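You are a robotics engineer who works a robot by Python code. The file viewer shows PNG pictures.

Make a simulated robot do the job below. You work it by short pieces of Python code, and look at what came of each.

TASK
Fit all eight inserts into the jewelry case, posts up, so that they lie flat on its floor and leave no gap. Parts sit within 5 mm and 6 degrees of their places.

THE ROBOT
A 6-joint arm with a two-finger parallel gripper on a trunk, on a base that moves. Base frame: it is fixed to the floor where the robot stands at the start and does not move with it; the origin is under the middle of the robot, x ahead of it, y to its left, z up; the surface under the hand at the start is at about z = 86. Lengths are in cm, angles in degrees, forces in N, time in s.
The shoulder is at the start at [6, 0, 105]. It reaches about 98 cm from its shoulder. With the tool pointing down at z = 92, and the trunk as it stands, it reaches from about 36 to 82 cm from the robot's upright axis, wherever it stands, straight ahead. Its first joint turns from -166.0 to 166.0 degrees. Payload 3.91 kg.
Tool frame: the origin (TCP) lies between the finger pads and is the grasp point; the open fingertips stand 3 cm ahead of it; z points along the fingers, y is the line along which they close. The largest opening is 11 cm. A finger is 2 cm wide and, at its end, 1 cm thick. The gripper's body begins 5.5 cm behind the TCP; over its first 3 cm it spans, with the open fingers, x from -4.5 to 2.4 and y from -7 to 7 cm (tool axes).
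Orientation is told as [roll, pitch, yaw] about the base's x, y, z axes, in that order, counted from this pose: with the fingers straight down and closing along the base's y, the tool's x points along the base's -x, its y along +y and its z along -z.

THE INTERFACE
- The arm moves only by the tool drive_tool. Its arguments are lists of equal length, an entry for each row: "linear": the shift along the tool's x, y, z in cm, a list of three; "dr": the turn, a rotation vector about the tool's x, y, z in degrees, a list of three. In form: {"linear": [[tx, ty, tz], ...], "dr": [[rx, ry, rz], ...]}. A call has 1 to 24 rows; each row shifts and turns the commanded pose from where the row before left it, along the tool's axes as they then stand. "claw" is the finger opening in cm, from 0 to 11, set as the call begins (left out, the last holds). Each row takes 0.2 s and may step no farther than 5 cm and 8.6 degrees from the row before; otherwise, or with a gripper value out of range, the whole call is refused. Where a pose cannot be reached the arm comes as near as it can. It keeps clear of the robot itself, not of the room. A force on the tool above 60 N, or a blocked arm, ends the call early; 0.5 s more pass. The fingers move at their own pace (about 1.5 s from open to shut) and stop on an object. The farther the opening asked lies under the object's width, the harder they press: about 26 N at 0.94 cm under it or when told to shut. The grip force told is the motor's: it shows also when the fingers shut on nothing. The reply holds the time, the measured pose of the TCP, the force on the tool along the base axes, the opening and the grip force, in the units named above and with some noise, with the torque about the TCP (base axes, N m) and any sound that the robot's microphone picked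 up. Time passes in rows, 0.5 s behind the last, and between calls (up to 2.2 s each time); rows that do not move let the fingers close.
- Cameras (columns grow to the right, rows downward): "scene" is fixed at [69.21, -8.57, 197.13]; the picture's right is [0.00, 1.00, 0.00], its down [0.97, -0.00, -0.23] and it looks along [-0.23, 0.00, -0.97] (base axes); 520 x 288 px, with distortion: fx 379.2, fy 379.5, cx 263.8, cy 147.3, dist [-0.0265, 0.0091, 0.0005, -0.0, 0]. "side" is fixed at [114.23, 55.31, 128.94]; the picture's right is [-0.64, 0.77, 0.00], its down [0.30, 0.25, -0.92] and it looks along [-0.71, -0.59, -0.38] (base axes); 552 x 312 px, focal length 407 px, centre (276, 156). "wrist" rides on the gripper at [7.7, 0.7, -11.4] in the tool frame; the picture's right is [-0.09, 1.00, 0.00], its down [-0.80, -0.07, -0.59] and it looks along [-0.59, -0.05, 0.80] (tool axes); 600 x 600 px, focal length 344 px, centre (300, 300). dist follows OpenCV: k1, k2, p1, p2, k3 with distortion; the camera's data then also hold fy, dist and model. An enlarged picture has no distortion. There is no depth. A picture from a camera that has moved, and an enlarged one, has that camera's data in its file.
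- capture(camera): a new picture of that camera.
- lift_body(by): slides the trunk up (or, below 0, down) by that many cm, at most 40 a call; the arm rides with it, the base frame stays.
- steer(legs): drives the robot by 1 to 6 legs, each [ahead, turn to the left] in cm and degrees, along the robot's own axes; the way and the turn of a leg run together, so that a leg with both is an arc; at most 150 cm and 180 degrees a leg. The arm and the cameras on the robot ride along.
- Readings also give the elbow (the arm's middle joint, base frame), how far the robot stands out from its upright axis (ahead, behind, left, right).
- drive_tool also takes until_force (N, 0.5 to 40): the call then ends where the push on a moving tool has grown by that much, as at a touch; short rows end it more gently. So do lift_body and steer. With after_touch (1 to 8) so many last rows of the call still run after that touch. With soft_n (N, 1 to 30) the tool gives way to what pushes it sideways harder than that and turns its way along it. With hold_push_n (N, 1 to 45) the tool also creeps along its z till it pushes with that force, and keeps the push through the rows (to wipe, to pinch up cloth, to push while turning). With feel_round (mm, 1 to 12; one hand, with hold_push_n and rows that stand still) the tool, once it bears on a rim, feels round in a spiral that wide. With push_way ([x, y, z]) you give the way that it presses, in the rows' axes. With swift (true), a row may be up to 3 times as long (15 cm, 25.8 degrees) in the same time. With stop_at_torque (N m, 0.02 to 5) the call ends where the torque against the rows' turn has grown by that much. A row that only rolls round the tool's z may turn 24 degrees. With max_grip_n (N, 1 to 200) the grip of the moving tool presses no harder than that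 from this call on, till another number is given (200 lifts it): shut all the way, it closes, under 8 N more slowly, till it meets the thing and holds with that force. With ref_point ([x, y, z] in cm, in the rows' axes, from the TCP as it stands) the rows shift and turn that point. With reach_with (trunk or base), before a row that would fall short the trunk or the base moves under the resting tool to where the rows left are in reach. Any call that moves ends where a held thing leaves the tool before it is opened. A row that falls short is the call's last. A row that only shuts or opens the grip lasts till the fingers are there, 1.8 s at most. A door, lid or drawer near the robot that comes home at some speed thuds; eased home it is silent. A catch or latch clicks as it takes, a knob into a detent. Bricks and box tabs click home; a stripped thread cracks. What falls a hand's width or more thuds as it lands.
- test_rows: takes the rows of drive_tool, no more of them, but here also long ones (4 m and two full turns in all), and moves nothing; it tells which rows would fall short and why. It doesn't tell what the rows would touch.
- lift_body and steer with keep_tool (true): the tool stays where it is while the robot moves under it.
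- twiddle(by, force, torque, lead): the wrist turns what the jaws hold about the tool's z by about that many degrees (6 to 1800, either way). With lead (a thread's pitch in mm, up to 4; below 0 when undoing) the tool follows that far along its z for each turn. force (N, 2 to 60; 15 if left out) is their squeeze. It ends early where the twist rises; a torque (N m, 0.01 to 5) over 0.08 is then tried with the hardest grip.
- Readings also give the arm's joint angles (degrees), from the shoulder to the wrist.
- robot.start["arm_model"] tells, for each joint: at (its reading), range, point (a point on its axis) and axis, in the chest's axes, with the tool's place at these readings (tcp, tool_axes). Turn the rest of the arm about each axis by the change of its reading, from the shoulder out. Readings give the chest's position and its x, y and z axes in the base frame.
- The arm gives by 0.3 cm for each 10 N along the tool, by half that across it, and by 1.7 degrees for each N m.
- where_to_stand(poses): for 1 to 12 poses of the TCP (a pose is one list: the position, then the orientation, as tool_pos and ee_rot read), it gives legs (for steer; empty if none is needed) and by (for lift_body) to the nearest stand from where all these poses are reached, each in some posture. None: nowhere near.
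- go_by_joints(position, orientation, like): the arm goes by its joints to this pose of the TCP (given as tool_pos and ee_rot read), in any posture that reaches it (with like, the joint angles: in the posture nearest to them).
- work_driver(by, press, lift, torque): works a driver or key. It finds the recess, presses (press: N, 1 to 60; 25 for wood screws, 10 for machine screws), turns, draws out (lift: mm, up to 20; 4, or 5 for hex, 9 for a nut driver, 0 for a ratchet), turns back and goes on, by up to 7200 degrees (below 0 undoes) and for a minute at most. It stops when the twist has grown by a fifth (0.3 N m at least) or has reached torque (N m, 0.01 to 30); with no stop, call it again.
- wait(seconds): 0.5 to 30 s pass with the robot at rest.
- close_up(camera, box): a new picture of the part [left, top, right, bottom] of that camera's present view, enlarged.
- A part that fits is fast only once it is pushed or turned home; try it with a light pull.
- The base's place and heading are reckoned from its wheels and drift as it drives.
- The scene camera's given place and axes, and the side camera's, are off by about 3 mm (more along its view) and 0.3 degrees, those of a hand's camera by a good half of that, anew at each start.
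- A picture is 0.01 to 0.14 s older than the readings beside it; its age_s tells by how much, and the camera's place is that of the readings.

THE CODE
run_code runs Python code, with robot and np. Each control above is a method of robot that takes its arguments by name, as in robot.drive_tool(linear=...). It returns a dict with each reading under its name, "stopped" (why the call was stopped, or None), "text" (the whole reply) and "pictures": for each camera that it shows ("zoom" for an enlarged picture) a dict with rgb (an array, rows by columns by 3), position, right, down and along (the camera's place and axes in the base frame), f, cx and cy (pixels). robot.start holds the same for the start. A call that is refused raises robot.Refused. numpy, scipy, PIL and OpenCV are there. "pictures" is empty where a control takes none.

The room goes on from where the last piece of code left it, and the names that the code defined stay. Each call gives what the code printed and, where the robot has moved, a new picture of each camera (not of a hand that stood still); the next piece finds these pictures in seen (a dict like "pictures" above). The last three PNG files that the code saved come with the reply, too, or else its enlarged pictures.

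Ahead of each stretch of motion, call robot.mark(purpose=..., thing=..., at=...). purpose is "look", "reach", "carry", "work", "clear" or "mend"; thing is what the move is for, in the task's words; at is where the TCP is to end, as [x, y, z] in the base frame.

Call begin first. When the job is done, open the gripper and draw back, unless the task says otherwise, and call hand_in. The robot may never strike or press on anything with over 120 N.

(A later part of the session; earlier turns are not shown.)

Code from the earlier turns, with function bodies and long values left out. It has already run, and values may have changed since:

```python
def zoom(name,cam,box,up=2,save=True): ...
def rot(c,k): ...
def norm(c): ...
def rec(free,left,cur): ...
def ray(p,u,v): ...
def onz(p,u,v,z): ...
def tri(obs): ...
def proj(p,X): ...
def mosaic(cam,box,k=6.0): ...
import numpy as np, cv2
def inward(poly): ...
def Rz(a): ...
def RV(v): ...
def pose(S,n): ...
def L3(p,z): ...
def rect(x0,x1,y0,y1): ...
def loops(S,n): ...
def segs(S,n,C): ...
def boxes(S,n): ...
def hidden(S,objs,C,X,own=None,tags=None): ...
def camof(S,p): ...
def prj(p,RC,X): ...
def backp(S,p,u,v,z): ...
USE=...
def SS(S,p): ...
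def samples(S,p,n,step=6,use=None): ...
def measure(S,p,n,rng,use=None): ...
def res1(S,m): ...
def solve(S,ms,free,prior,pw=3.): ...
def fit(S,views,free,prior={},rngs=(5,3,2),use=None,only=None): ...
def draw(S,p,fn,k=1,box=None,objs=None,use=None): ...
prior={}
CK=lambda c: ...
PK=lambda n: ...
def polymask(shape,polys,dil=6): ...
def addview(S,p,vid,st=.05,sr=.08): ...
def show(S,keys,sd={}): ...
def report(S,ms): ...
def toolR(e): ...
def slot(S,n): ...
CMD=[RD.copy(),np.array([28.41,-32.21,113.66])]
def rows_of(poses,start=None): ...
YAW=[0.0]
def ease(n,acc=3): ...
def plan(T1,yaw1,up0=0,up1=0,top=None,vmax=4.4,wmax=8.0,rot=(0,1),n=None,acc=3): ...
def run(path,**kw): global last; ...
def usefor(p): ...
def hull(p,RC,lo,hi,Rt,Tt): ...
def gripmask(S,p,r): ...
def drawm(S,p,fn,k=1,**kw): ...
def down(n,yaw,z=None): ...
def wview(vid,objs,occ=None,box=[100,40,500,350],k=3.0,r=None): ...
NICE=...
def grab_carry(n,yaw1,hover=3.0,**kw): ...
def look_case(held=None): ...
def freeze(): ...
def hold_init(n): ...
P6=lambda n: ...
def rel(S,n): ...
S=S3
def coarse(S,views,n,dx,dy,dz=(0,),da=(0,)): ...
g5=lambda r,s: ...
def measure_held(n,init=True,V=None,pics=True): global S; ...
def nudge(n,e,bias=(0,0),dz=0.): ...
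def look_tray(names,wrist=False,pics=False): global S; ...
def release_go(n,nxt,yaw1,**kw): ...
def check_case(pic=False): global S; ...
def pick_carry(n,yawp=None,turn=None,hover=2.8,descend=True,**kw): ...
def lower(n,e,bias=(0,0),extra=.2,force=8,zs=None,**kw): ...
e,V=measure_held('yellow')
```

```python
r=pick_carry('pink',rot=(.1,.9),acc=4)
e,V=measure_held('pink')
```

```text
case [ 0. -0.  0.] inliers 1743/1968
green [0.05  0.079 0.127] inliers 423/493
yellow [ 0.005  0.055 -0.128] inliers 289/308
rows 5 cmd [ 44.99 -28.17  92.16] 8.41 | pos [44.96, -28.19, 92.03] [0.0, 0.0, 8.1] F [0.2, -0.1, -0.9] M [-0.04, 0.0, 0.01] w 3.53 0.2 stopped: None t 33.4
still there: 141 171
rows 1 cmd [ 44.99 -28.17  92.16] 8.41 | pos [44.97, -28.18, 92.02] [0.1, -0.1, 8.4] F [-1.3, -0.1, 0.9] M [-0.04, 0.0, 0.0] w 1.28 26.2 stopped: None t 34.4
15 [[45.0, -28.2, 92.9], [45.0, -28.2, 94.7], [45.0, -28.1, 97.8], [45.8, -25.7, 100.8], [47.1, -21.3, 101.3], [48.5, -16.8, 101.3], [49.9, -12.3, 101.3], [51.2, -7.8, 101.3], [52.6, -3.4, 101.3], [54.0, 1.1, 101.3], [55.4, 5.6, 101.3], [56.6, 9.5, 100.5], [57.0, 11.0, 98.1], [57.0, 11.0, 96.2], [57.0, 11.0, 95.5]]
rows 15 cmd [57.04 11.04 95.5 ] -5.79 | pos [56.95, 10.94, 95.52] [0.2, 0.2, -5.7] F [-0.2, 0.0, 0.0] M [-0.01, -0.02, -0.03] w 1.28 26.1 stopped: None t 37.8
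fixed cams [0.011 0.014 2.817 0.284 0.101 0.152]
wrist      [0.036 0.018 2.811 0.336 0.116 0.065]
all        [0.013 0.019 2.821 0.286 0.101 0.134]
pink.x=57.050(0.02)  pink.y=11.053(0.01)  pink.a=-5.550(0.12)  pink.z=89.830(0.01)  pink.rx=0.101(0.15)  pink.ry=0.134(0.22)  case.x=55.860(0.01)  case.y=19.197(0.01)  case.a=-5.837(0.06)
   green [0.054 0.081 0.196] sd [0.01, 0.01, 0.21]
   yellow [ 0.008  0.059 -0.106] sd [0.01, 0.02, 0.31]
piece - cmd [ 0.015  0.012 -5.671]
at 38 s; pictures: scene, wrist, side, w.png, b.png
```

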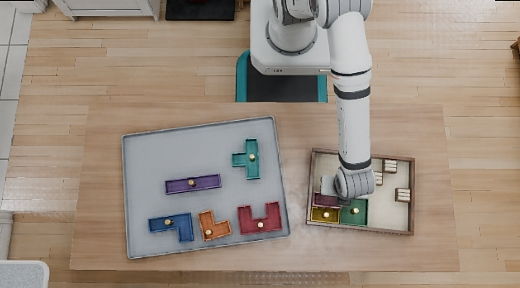

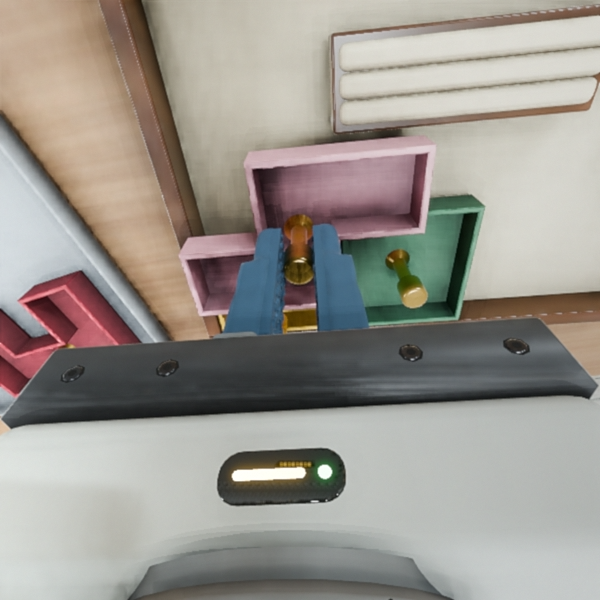

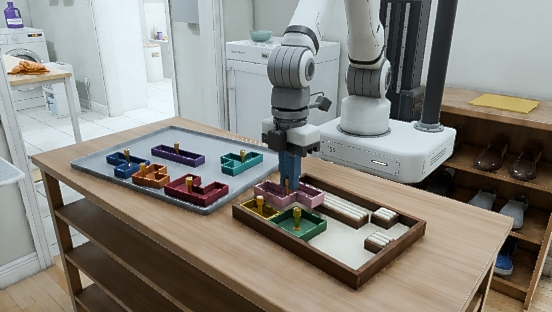

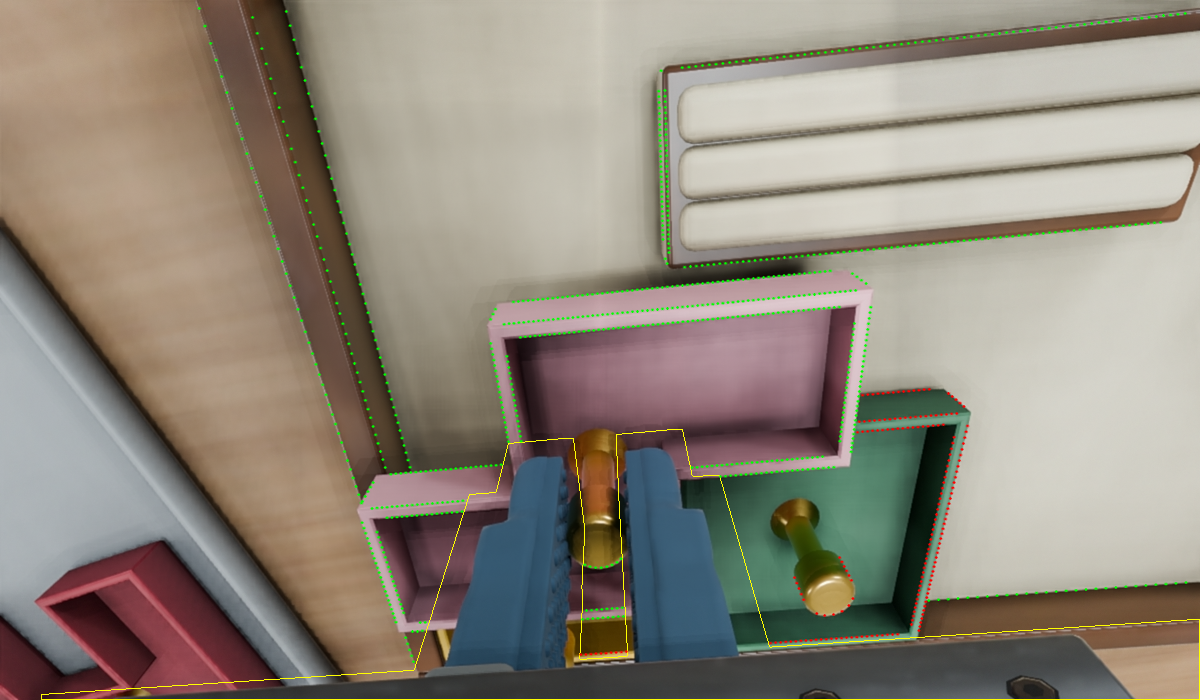

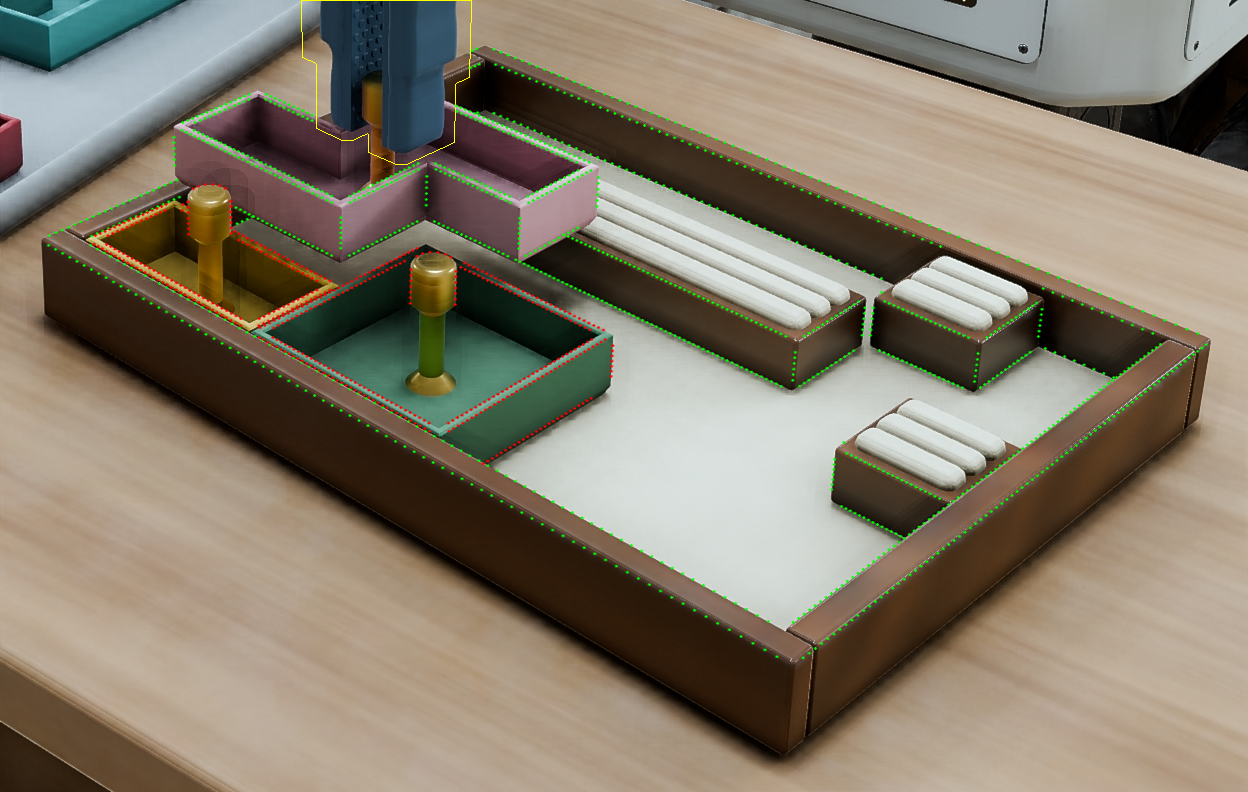

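```python
e2=e.copy(); e2[3]*=.8
r=lower('pink',e2,bias=(0.015,0.06))
e,V=measure_held('pink')
```

```text
rows 12 cmd [57.04 11.08 92.54] -6.02 | pos [57.17, 11.04, 92.56] [0.0, 0.0, -6.2] F [-0.2, -0.5, 2.4] M [-0.03, -0.07, -0.01] w 1.28 26.8 stopped: None t 40.5
expected floor at 92.68
fixed cams [ 0.024 -0.008  0.003 -0.396 -0.013 -0.002]
wrist      [-0.011 -0.07  -0.093 -0.175  0.151 -0.133]
all        [-0.005 -0.04  -0.024 -0.209 -0.013 -0.073]
pink.x=57.027(0.02)  pink.y=11.000(0.01)  pink.a=-6.044(0.12)  pink.z=86.985(0.01)  pink.rx=-0.013(0.16)  pink.ry=-0.073(0.23)  case.x=55.860(0.01)  case.y=19.203(0.01)  case.a=-5.835(0.06)
   green [0.058 0.072 0.279] sd [0.01, 0.01, 0.23]
   yellow [ 0.005  0.053 -0.141] sd [0.01, 0.02, 0.3]
piece - cmd [-0.015 -0.081 -5.555]
at 41 s; pictures: scene, wrist, side, w.png, b.png
```

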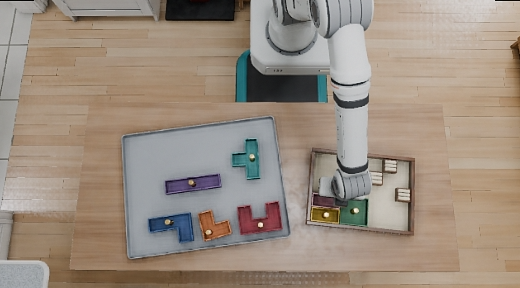

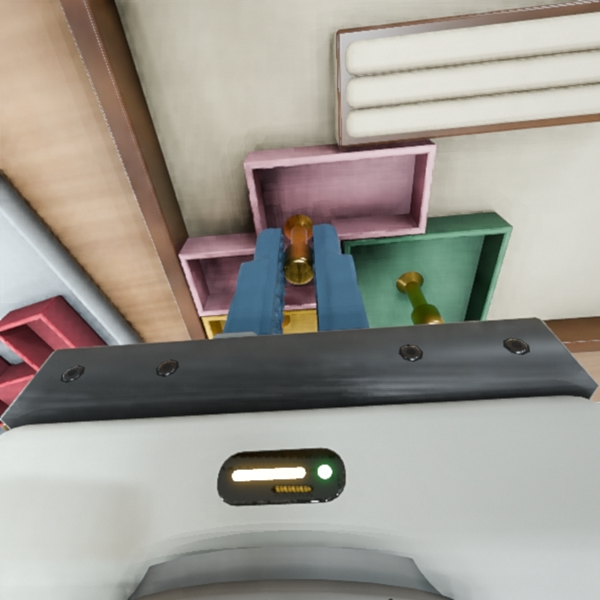

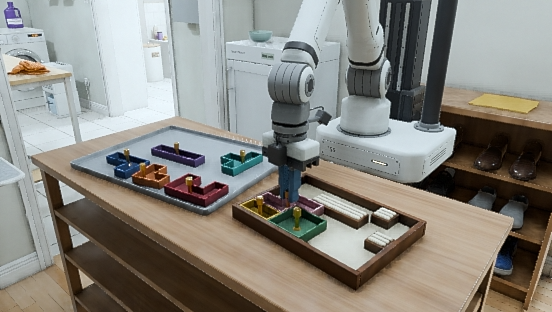

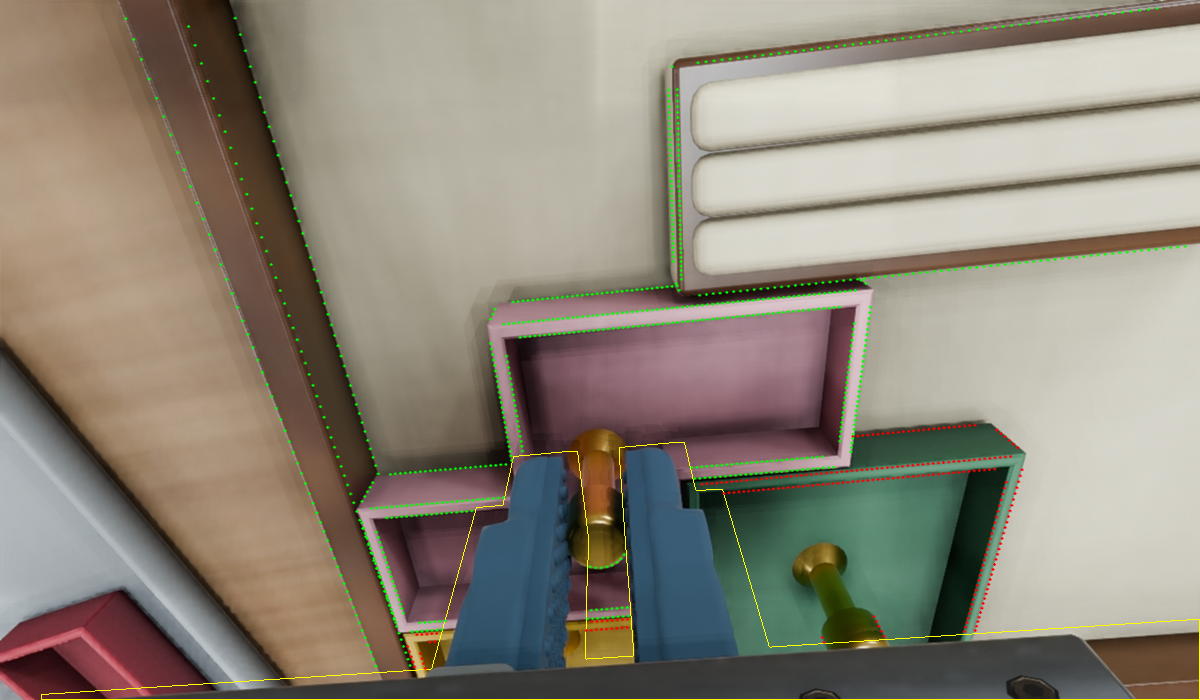

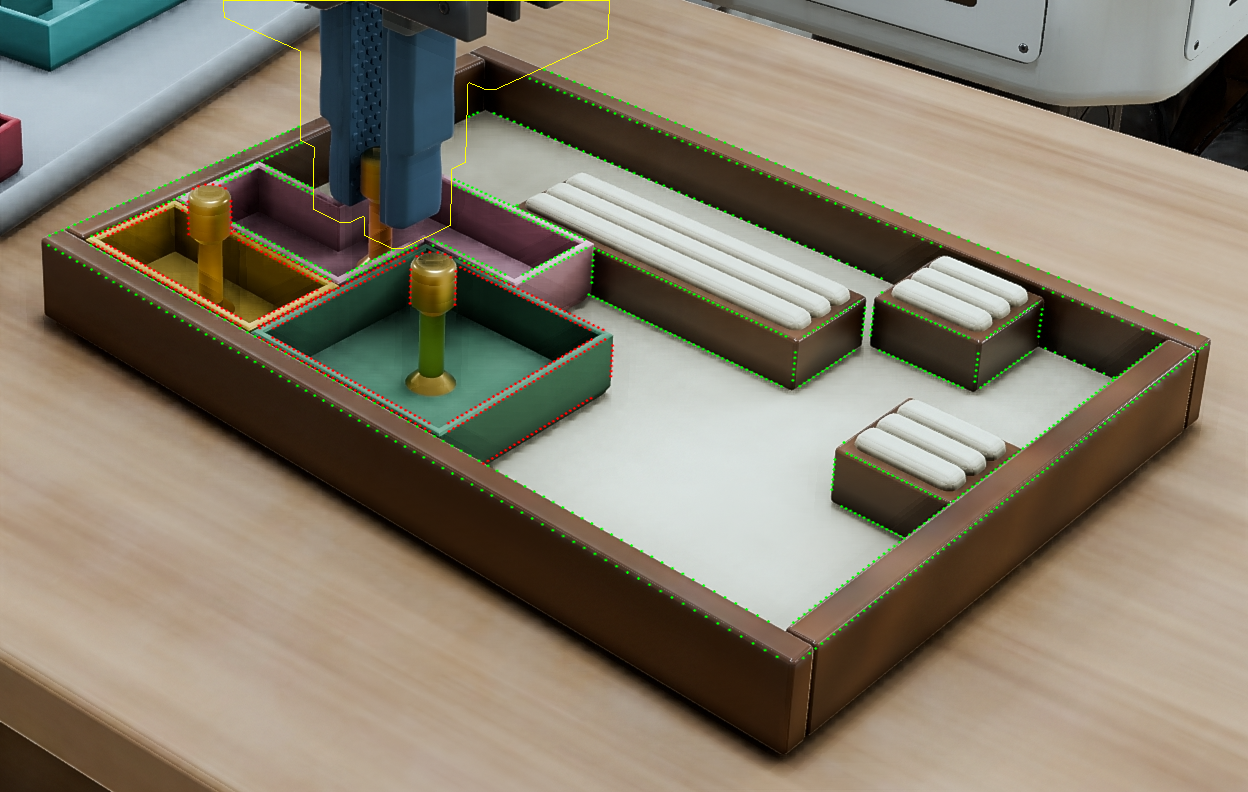

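```python
r=release_go('pink','red',S['red.a'],rot=(.1,.9),acc=3)
VY=look_tray(['red'],True)
```

```text
rows 1 cmd [57.04 11.08 92.54] -6.02 | pos [57.09, 11.11, 92.44] [0.0, 0.0, -6.2] F [-0.1, -0.3, -0.1] M [0.03, 0.01, -0.02] w 3.59 0.0 stopped: None t 41.3
9 [[57.0, 11.1, 93.5], [57.1, 11.0, 95.9], [58.1, 8.5, 98.6], [59.8, 4.3, 99.0], [61.6, 0.0, 99.0], [63.3, -4.2, 99.0], [64.8, -7.9, 98.5], [65.5, -9.5, 96.9], [65.5, -9.6, 96.0]]
rows 9 cmd [65.51 -9.6  96.  ] 7.84 | pos [65.56, -9.69, 95.97] [0.2, 0.1, 7.6] F [0.0, 0.0, -0.5] M [-0.03, 0.04, 0.0] w 3.59 0.1 stopped: None t 43.5
red moved [ 0.01 -0.01  0.03] inliers 284/354
w14.t0=-0.010(0.02)  w14.t1=-0.014(0.03)  w14.t2=-0.039(0.02)  w14.r0=-0.016(0.07)  w14.r1=0.020(0.07)  w14.r2=-0.026(0.06)
wrist inliers 315 341
at 43 s; pictures: scene, wrist, side, w.png
```

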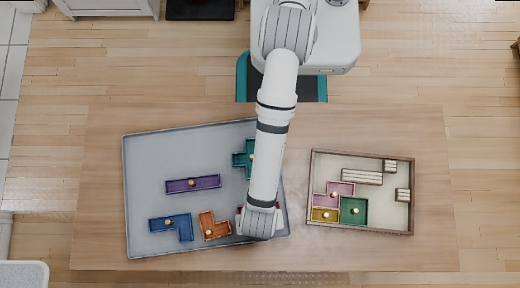

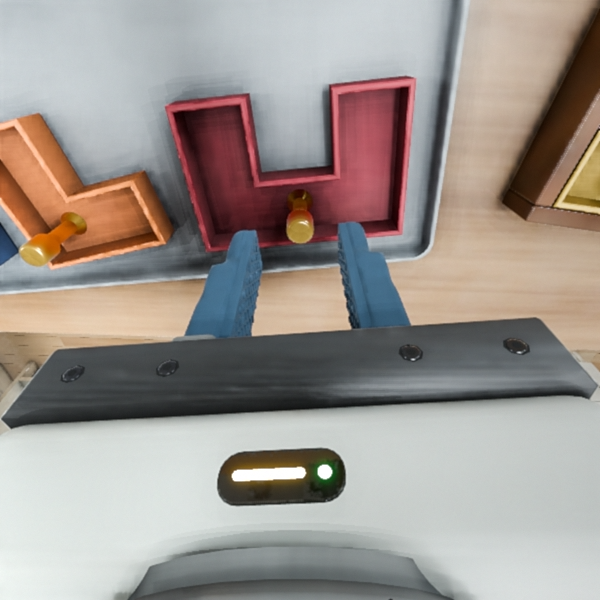

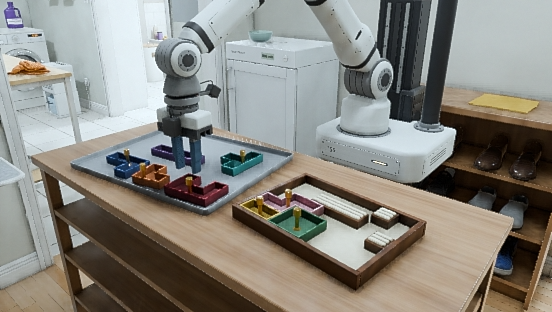

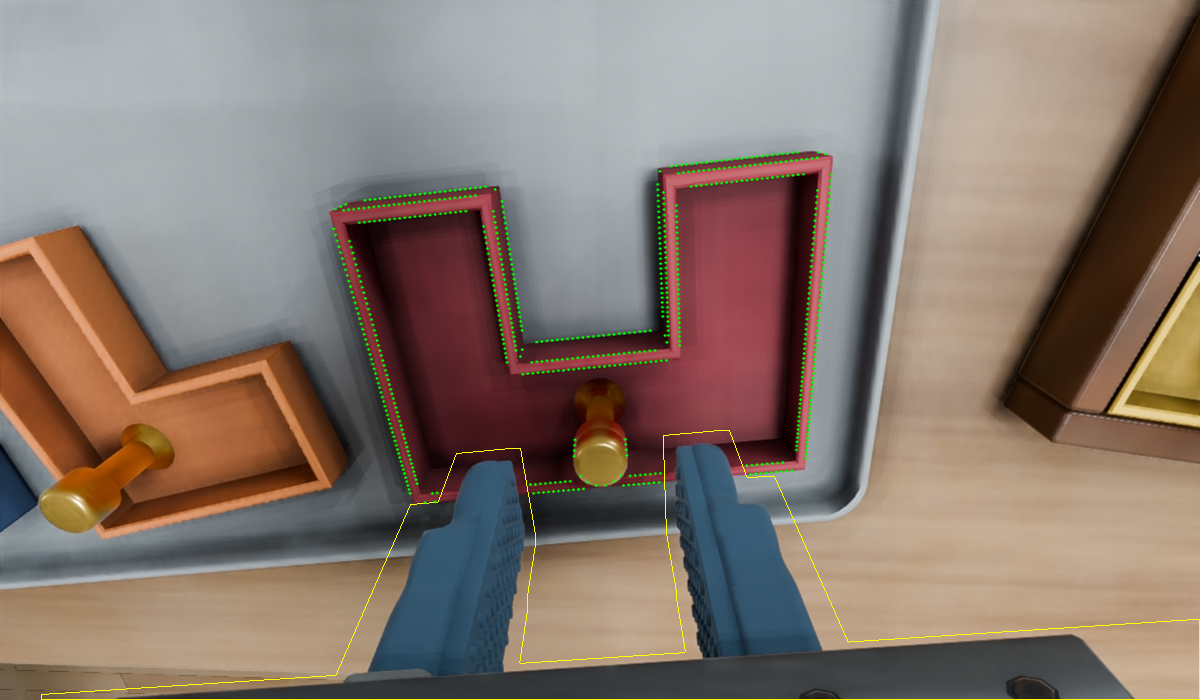

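```python
r=pick_carry('red',rot=(.1,.9),acc=4)
e,V=measure_held('red')
```

```text
case [-0.    0.   -0.02] inliers 1644/1895
green [0.054 0.079 0.212] inliers 415/480
yellow [ 0.01   0.056 -0.15 ] inliers 298/308
pink [ 0.055 -0.024 -0.26 ] inliers 454/484
rows 5 cmd [65.51 -9.6  92.16] 7.84 | pos [65.55, -9.58, 92.12] [0.2, 0.2, 8.0] F [0.6, 0.4, -0.4] M [-0.01, 0.0, -0.01] w 3.59 0.0 stopped: None t 44.9
still there: 204 267
rows 1 cmd [65.51 -9.6  92.16] 7.84 | pos [65.58, -9.58, 92.16] [0.2, 0.2, 8.0] F [-0.3, 0.4, 0.9] M [-0.01, -0.04, 0.0] w 1.28 26.0 stopped: None t 45.6
14 [[65.5, -9.6, 92.9], [65.5, -9.6, 94.7], [65.5, -9.6, 97.7], [65.5, -7.1, 100.8], [65.3, -2.5, 101.3], [65.2, 2.1, 101.3], [65.1, 6.8, 101.3], [65.0, 11.4, 101.3], [64.9, 16.1, 101.3], [64.8, 20.7, 101.3], [64.7, 24.8, 100.5], [64.6, 26.3, 98.1], [64.6, 26.3, 96.2], [64.6, 26.3, 95.5]]
rows 14 cmd [64.64 26.35 95.5 ] -5.89 | pos [64.62, 26.39, 95.46] [0.0, 0.0, -5.9] F [-0.2, 0.0, -1.5] M [0.01, 0.0, 0.01] w 1.26 26.1 stopped: None t 48.9
fixed cams [ 0.009 -0.031  2.794 -0.438 -0.204 -0.206]
wrist      [-0.022 -0.129  2.832 -0.097 -0.179 -0.131]
all        [-0.022 -0.05   2.774 -0.064 -0.445 -0.149]
red.x=64.603(0.01)  red.y=26.300(0.01)  red.a=-5.944(0.09)  red.z=89.783(0.01)  red.rx=-0.445(0.10)  red.ry=-0.149(0.14)  case.x=55.852(0.01)  case.y=19.209(0.01)  case.a=-5.880(0.07)
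   green [0.053 0.075 0.209] sd [0.01, 0.01, 0.16]
   yellow [ 0.024  0.058 -0.13 ] sd [0.01, 0.01, 0.25]
   pink [ 0.071 -0.027 -0.281] sd [0.01, 0.01, 0.12]
piece - cmd [-0.033 -0.045 -5.719]
at 49 s; pictures: scene, wrist, side, w.png, b.png
```

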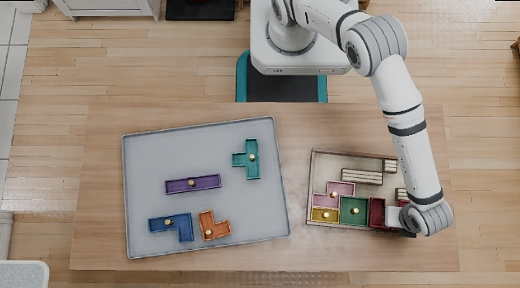

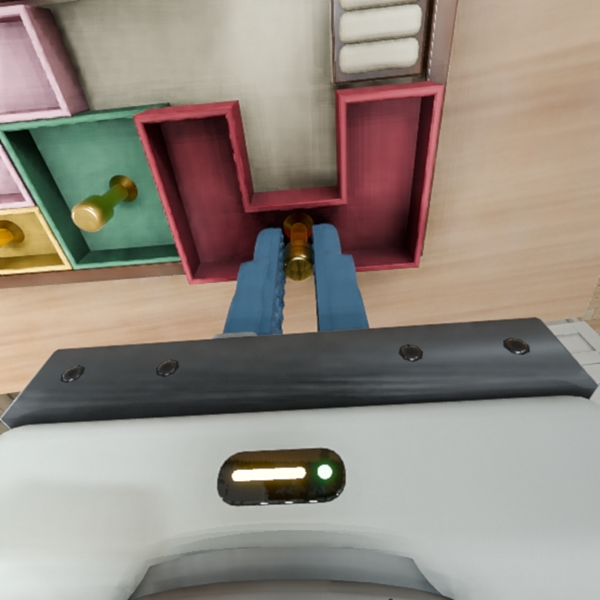

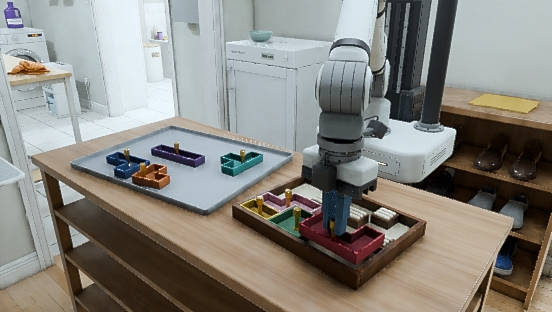

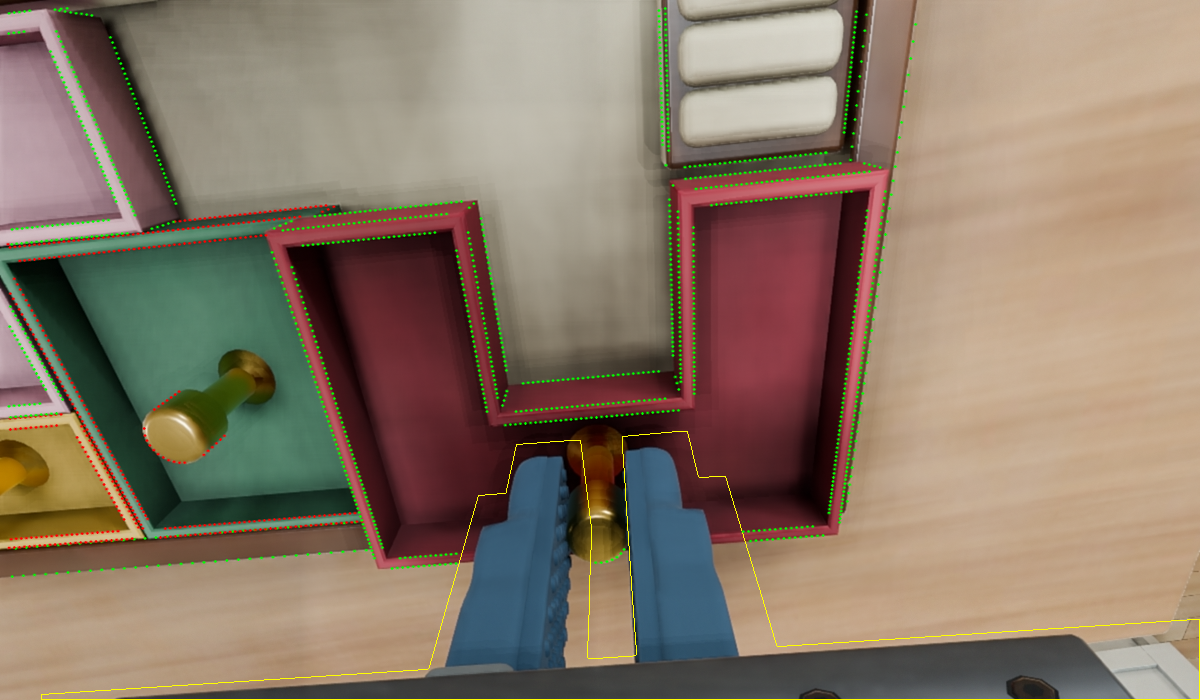

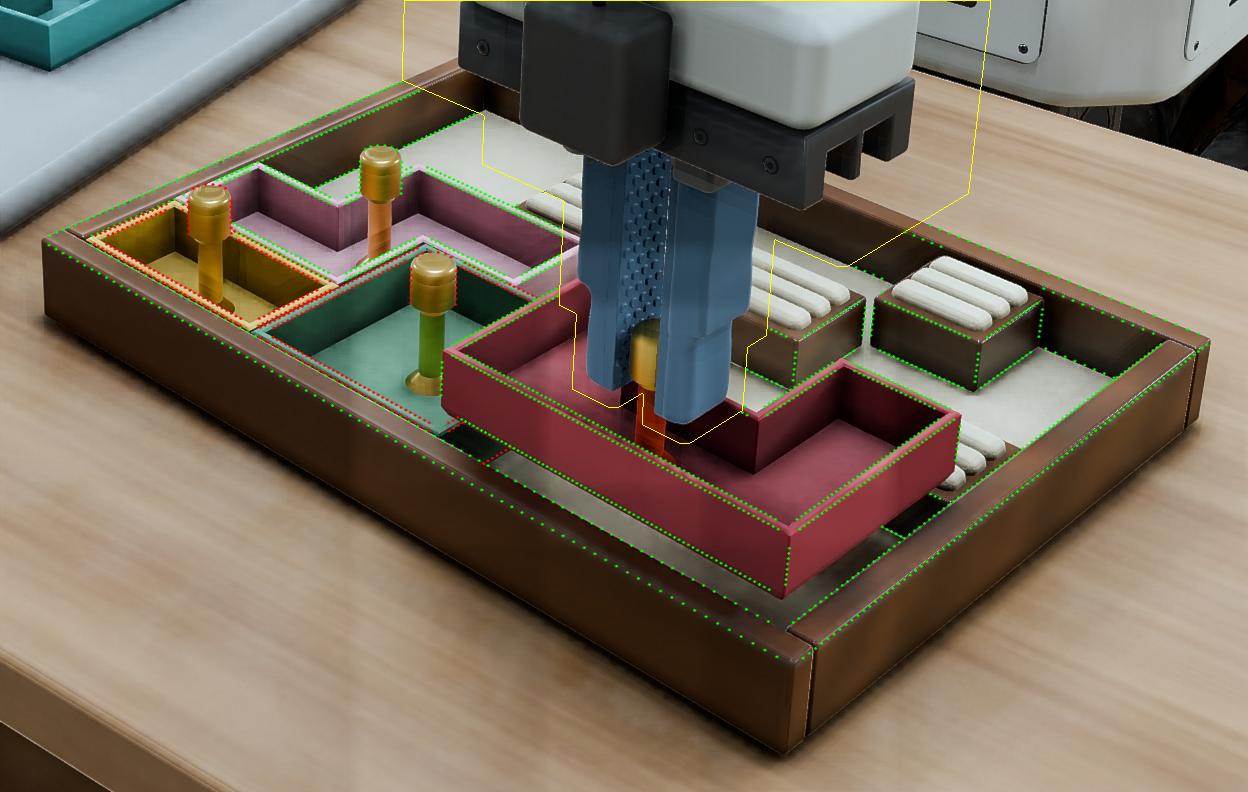

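```python
w,a,b=V
S1=dict(S); S1['red.rx']=S1['red.ry']=0; S1['red.z']+=.04
u2=dict(USE); del u2['out_bot']; del u2['blk_top']
pr=dict(prior); pr.update({'red.rx':(0,.5),'red.ry':(0,.5)})
S1,sd,ms=fit(S1,[w,a,b],P6('red')+CK(w['id']),pr,(3,2,1.5),use=u2); print(rel(S1,'red').round(3)); show(S1,sd,sd)
for m in ms:
    if m['n']=='red': e_=res1(S1,m); print(m['p']['cam'],len(e_),(abs(e_)<.7).mean())
draw(S1,b,'b.png',2,box=(420,260,1000,620)); draw(S1,w,'w.png',2,box=(250,0,930,590)); drawm(S1,a,'a.png',2,box=(250,330,756,600))
```

```text
[-0.016 -0.043  2.78  -0.098 -0.411 -0.143]
red.x=64.609(0.01)  red.y=26.306(0.01)  red.a=-5.978(0.09)  red.z=89.789(0.01)  red.rx=-0.411(0.10)  red.ry=-0.143(0.14)  w15.t0=0.032(0.02)  w15.t1=0.113(0.02)  w15.t2=-0.026(0.02)  w15.r0=0.026(0.05)  w15.r1=0.003(0.06)  w15.r2=0.016(0.05)
wrist 311 0.7942122186495176
scene 68 0.9705882352941176
side 297 0.8653198653198653
at 49 s; pictures: b.png, w.png, a.png
```

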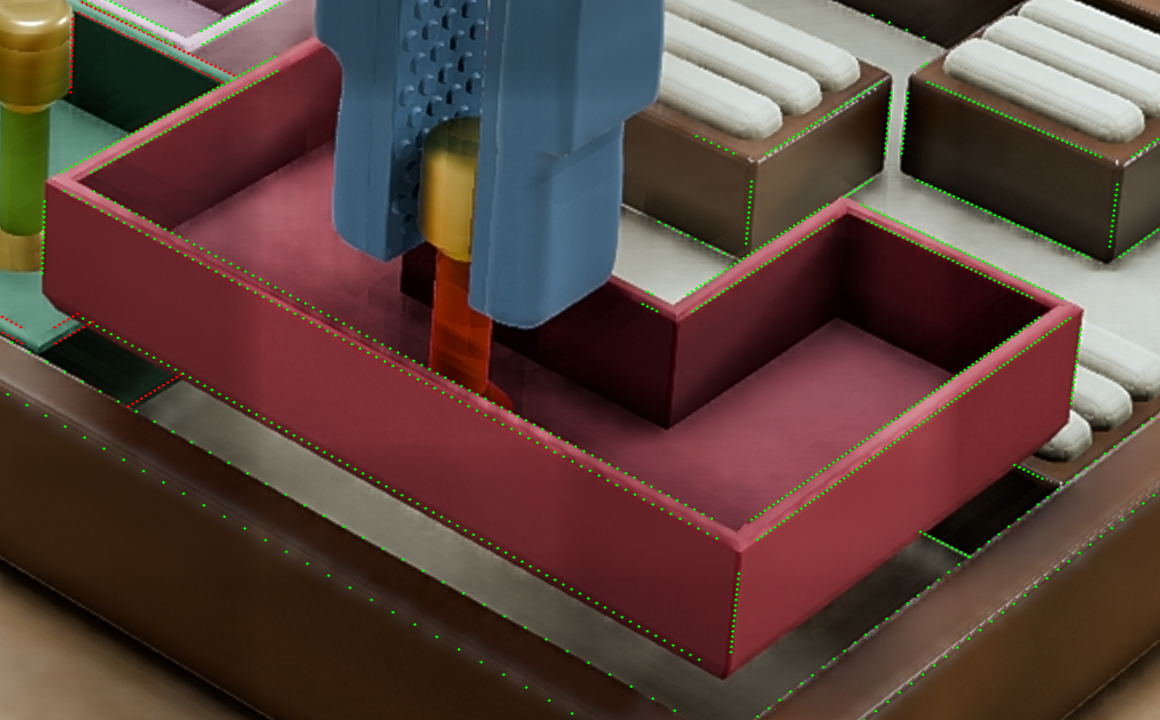

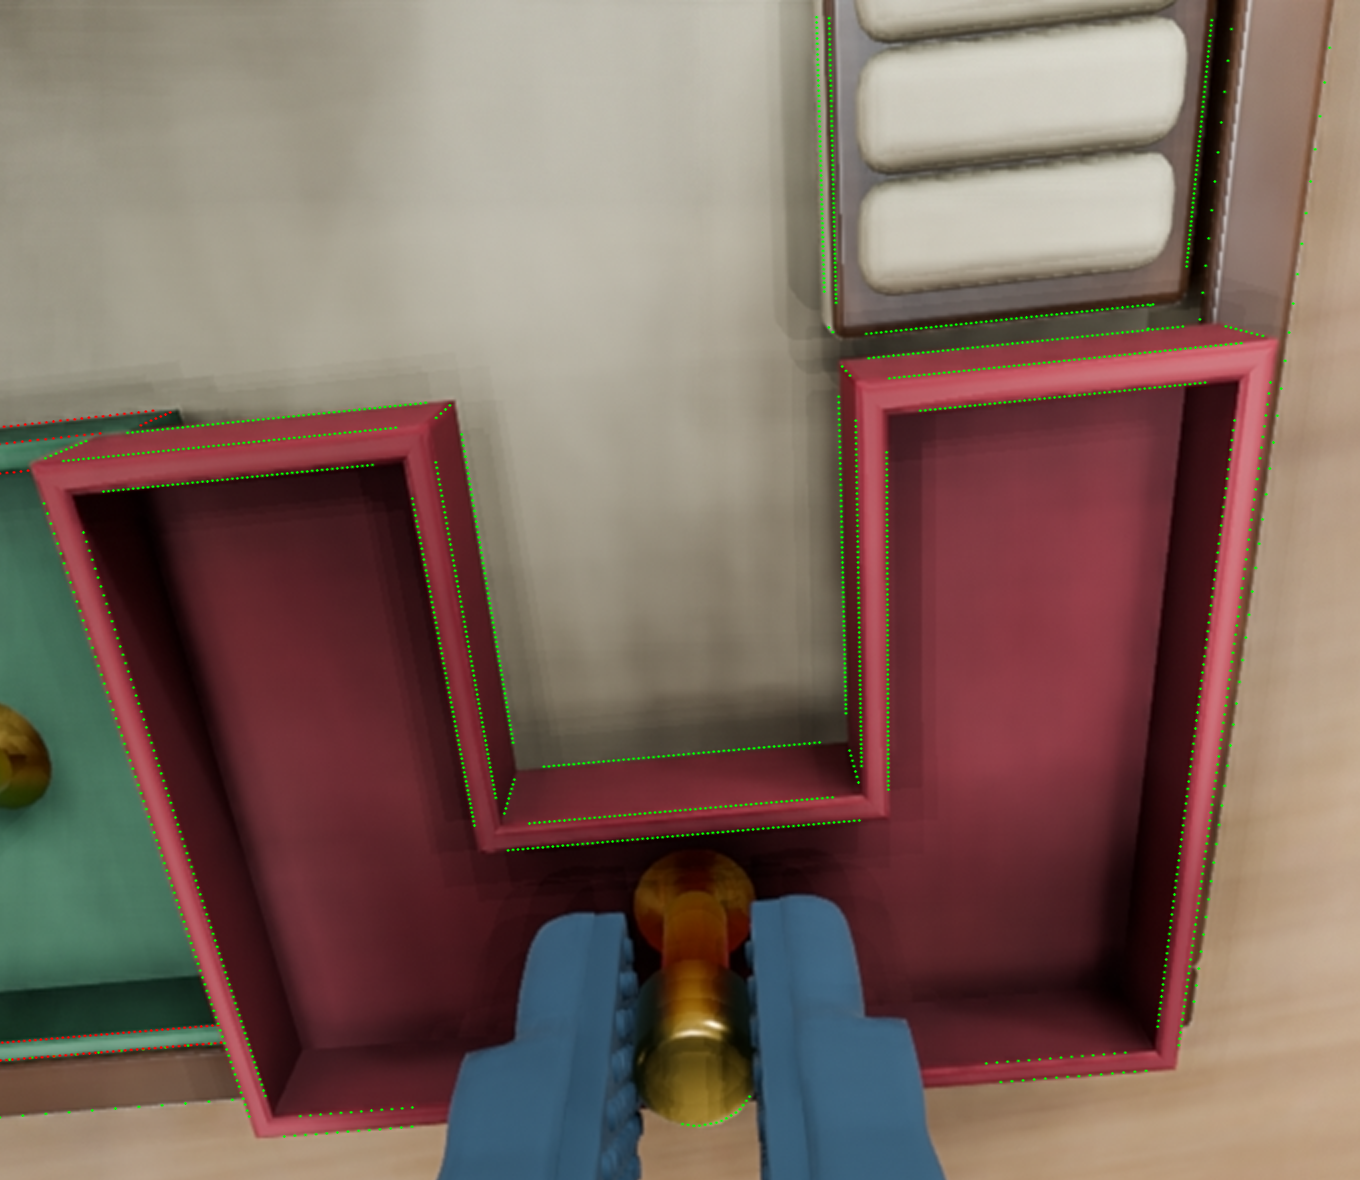

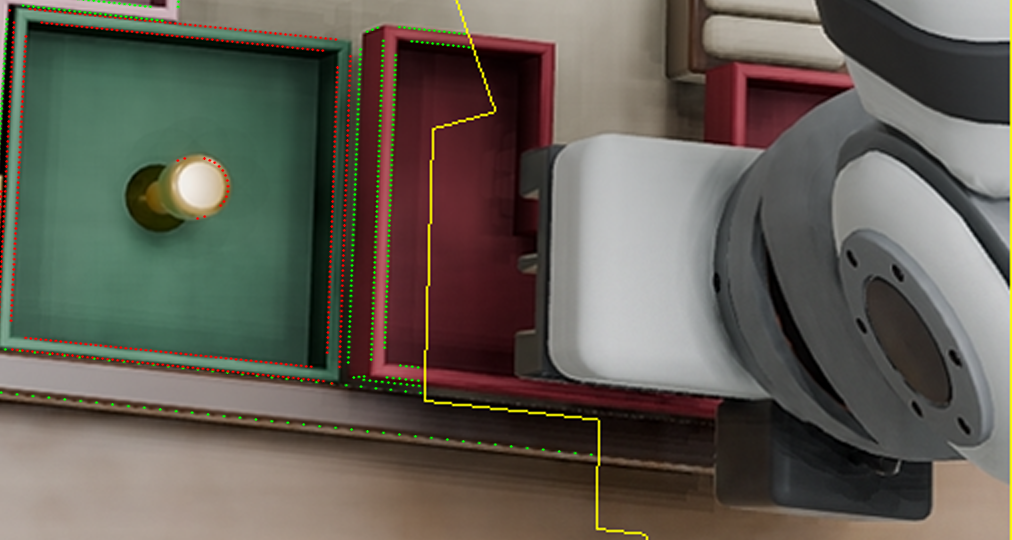

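```python
S=S1; e=rel(S,'red'); e[3]=-.15
r=lower('red',e,bias=(0.0,0.055))
e,V=measure_held('red')
```

```text
rows 12 cmd [64.66 26.44 92.58] -5.74 | pos [64.65, 26.32, 92.62] [0.1, 0.0, -5.9] F [-0.6, -0.7, 2.4] M [0.1, -0.01, 0.03] w 1.26 26.3 stopped: None t 51.4
expected floor at 92.72
fixed cams [-0.028  0.075 -0.018  0.049 -0.152  0.135]
wrist      [-0.028  0.082  0.023  0.147  0.11  -0.144]
all        [-0.025  0.082 -0.016  0.099 -0.157  0.079]
red.x=64.602(0.01)  red.y=26.421(0.01)  red.a=-5.736(0.09)  red.z=86.993(0.01)  red.rx=-0.157(0.09)  red.ry=0.079(0.14)  case.x=55.846(0.01)  case.y=19.191(0.01)  case.a=-5.835(0.07)
   green [0.054 0.093 0.102] sd [0.01, 0.01, 0.15]
   yellow [ 0.019  0.07  -0.202] sd [0.01, 0.01, 0.27]
   pink [ 0.063 -0.008 -0.295] sd [0.01, 0.01, 0.15]
piece - cmd [-0.059 -0.02  -5.588]
at 51 s; pictures: scene, wrist, side, w.png, b.png
```

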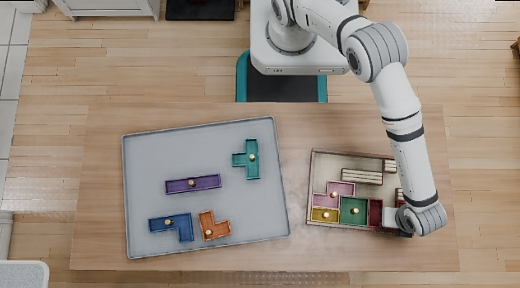

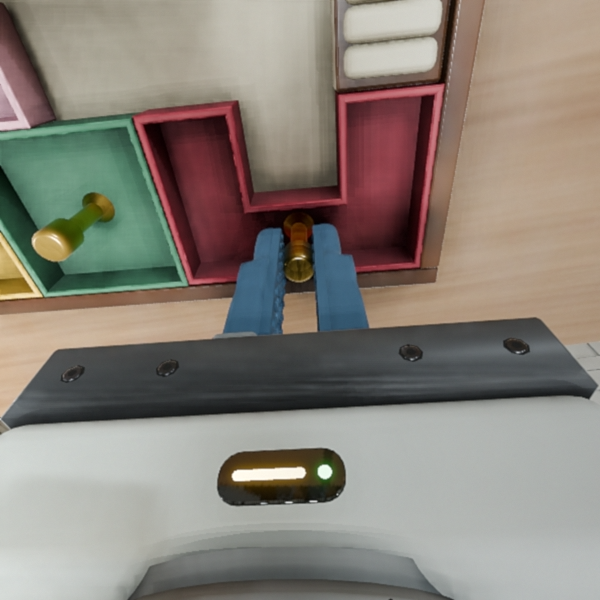

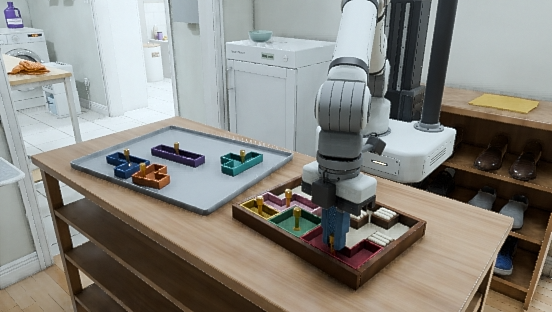

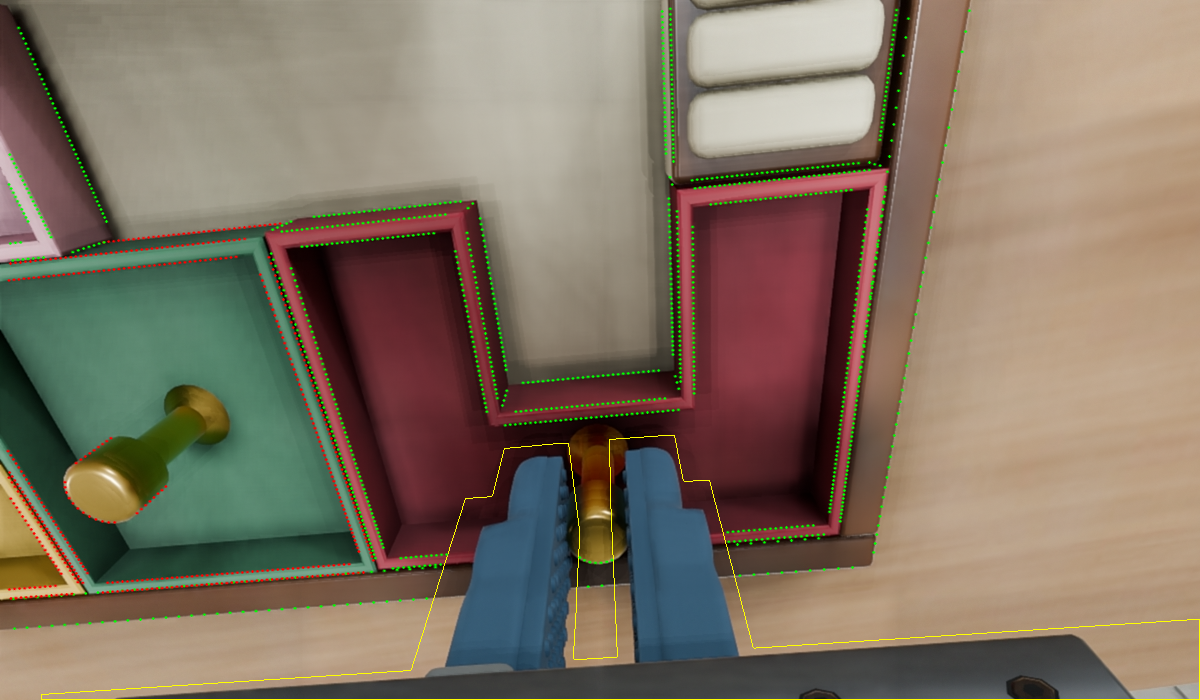

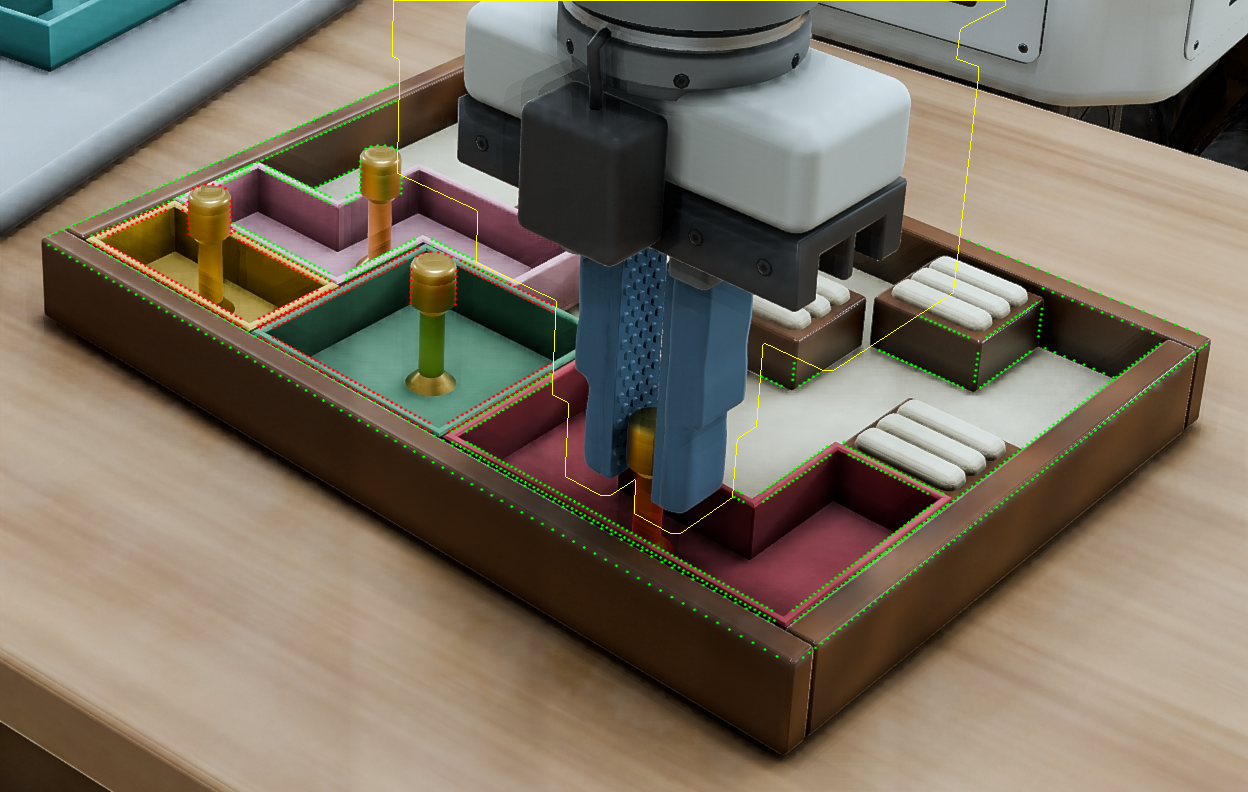

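```python
r=release_go('red','blue',S['blue.a'],rot=(.1,.9),acc=4)
VY=look_tray(['blue'],True)
```

```text
rows 1 cmd [64.66 26.44 92.58] -5.74 | pos [64.67, 26.37, 92.47] [0.1, 0.0, -5.9] F [0.5, 0.9, 1.0] M [-0.03, 0.01, 0.0] w 3.59 0.2 stopped: None t 52.2
19 [[64.7, 26.4, 93.3], [64.7, 26.4, 95.0], [64.7, 25.4, 97.7], [64.7, 21.7, 99.0], [64.7, 17.2, 99.0], [64.7, 12.8, 99.0], [64.7, 8.3, 99.0], [64.7, 3.8, 99.0], [64.7, -0.6, 99.0], [64.7, -5.1, 99.0], [64.8, -9.6, 99.0], [64.8, -14.0, 99.0], [64.8, -18.5, 99.0], [64.8, -22.9, 99.0], [64.8, -27.4, 99.0], [64.8, -31.4, 98.9], [64.8, -34.2, 98.1], [64.8, -35.2, 96.7], [64.8, -35.2, 96.0]]
rows 19 cmd [ 64.82 -35.21  96.  ] 8.7 | pos [64.85, -35.13, 96.01] [-0.1, 0.2, 8.7] F [0.0, -0.8, 0.3] M [-0.03, 0.02, 0.01] w 3.59 0.1 stopped: None t 56.5
blue moved [ 0.   -0.   -0.01] inliers 326/357
w17.t0=0.061(0.03)  w17.t1=-0.019(0.03)  w17.t2=0.036(0.03)  w17.r0=-0.013(0.07)  w17.r1=-0.060(0.07)  w17.r2=-0.030(0.07)
wrist inliers 184 210
at 56 s; pictures: scene, wrist, side, w.png
```

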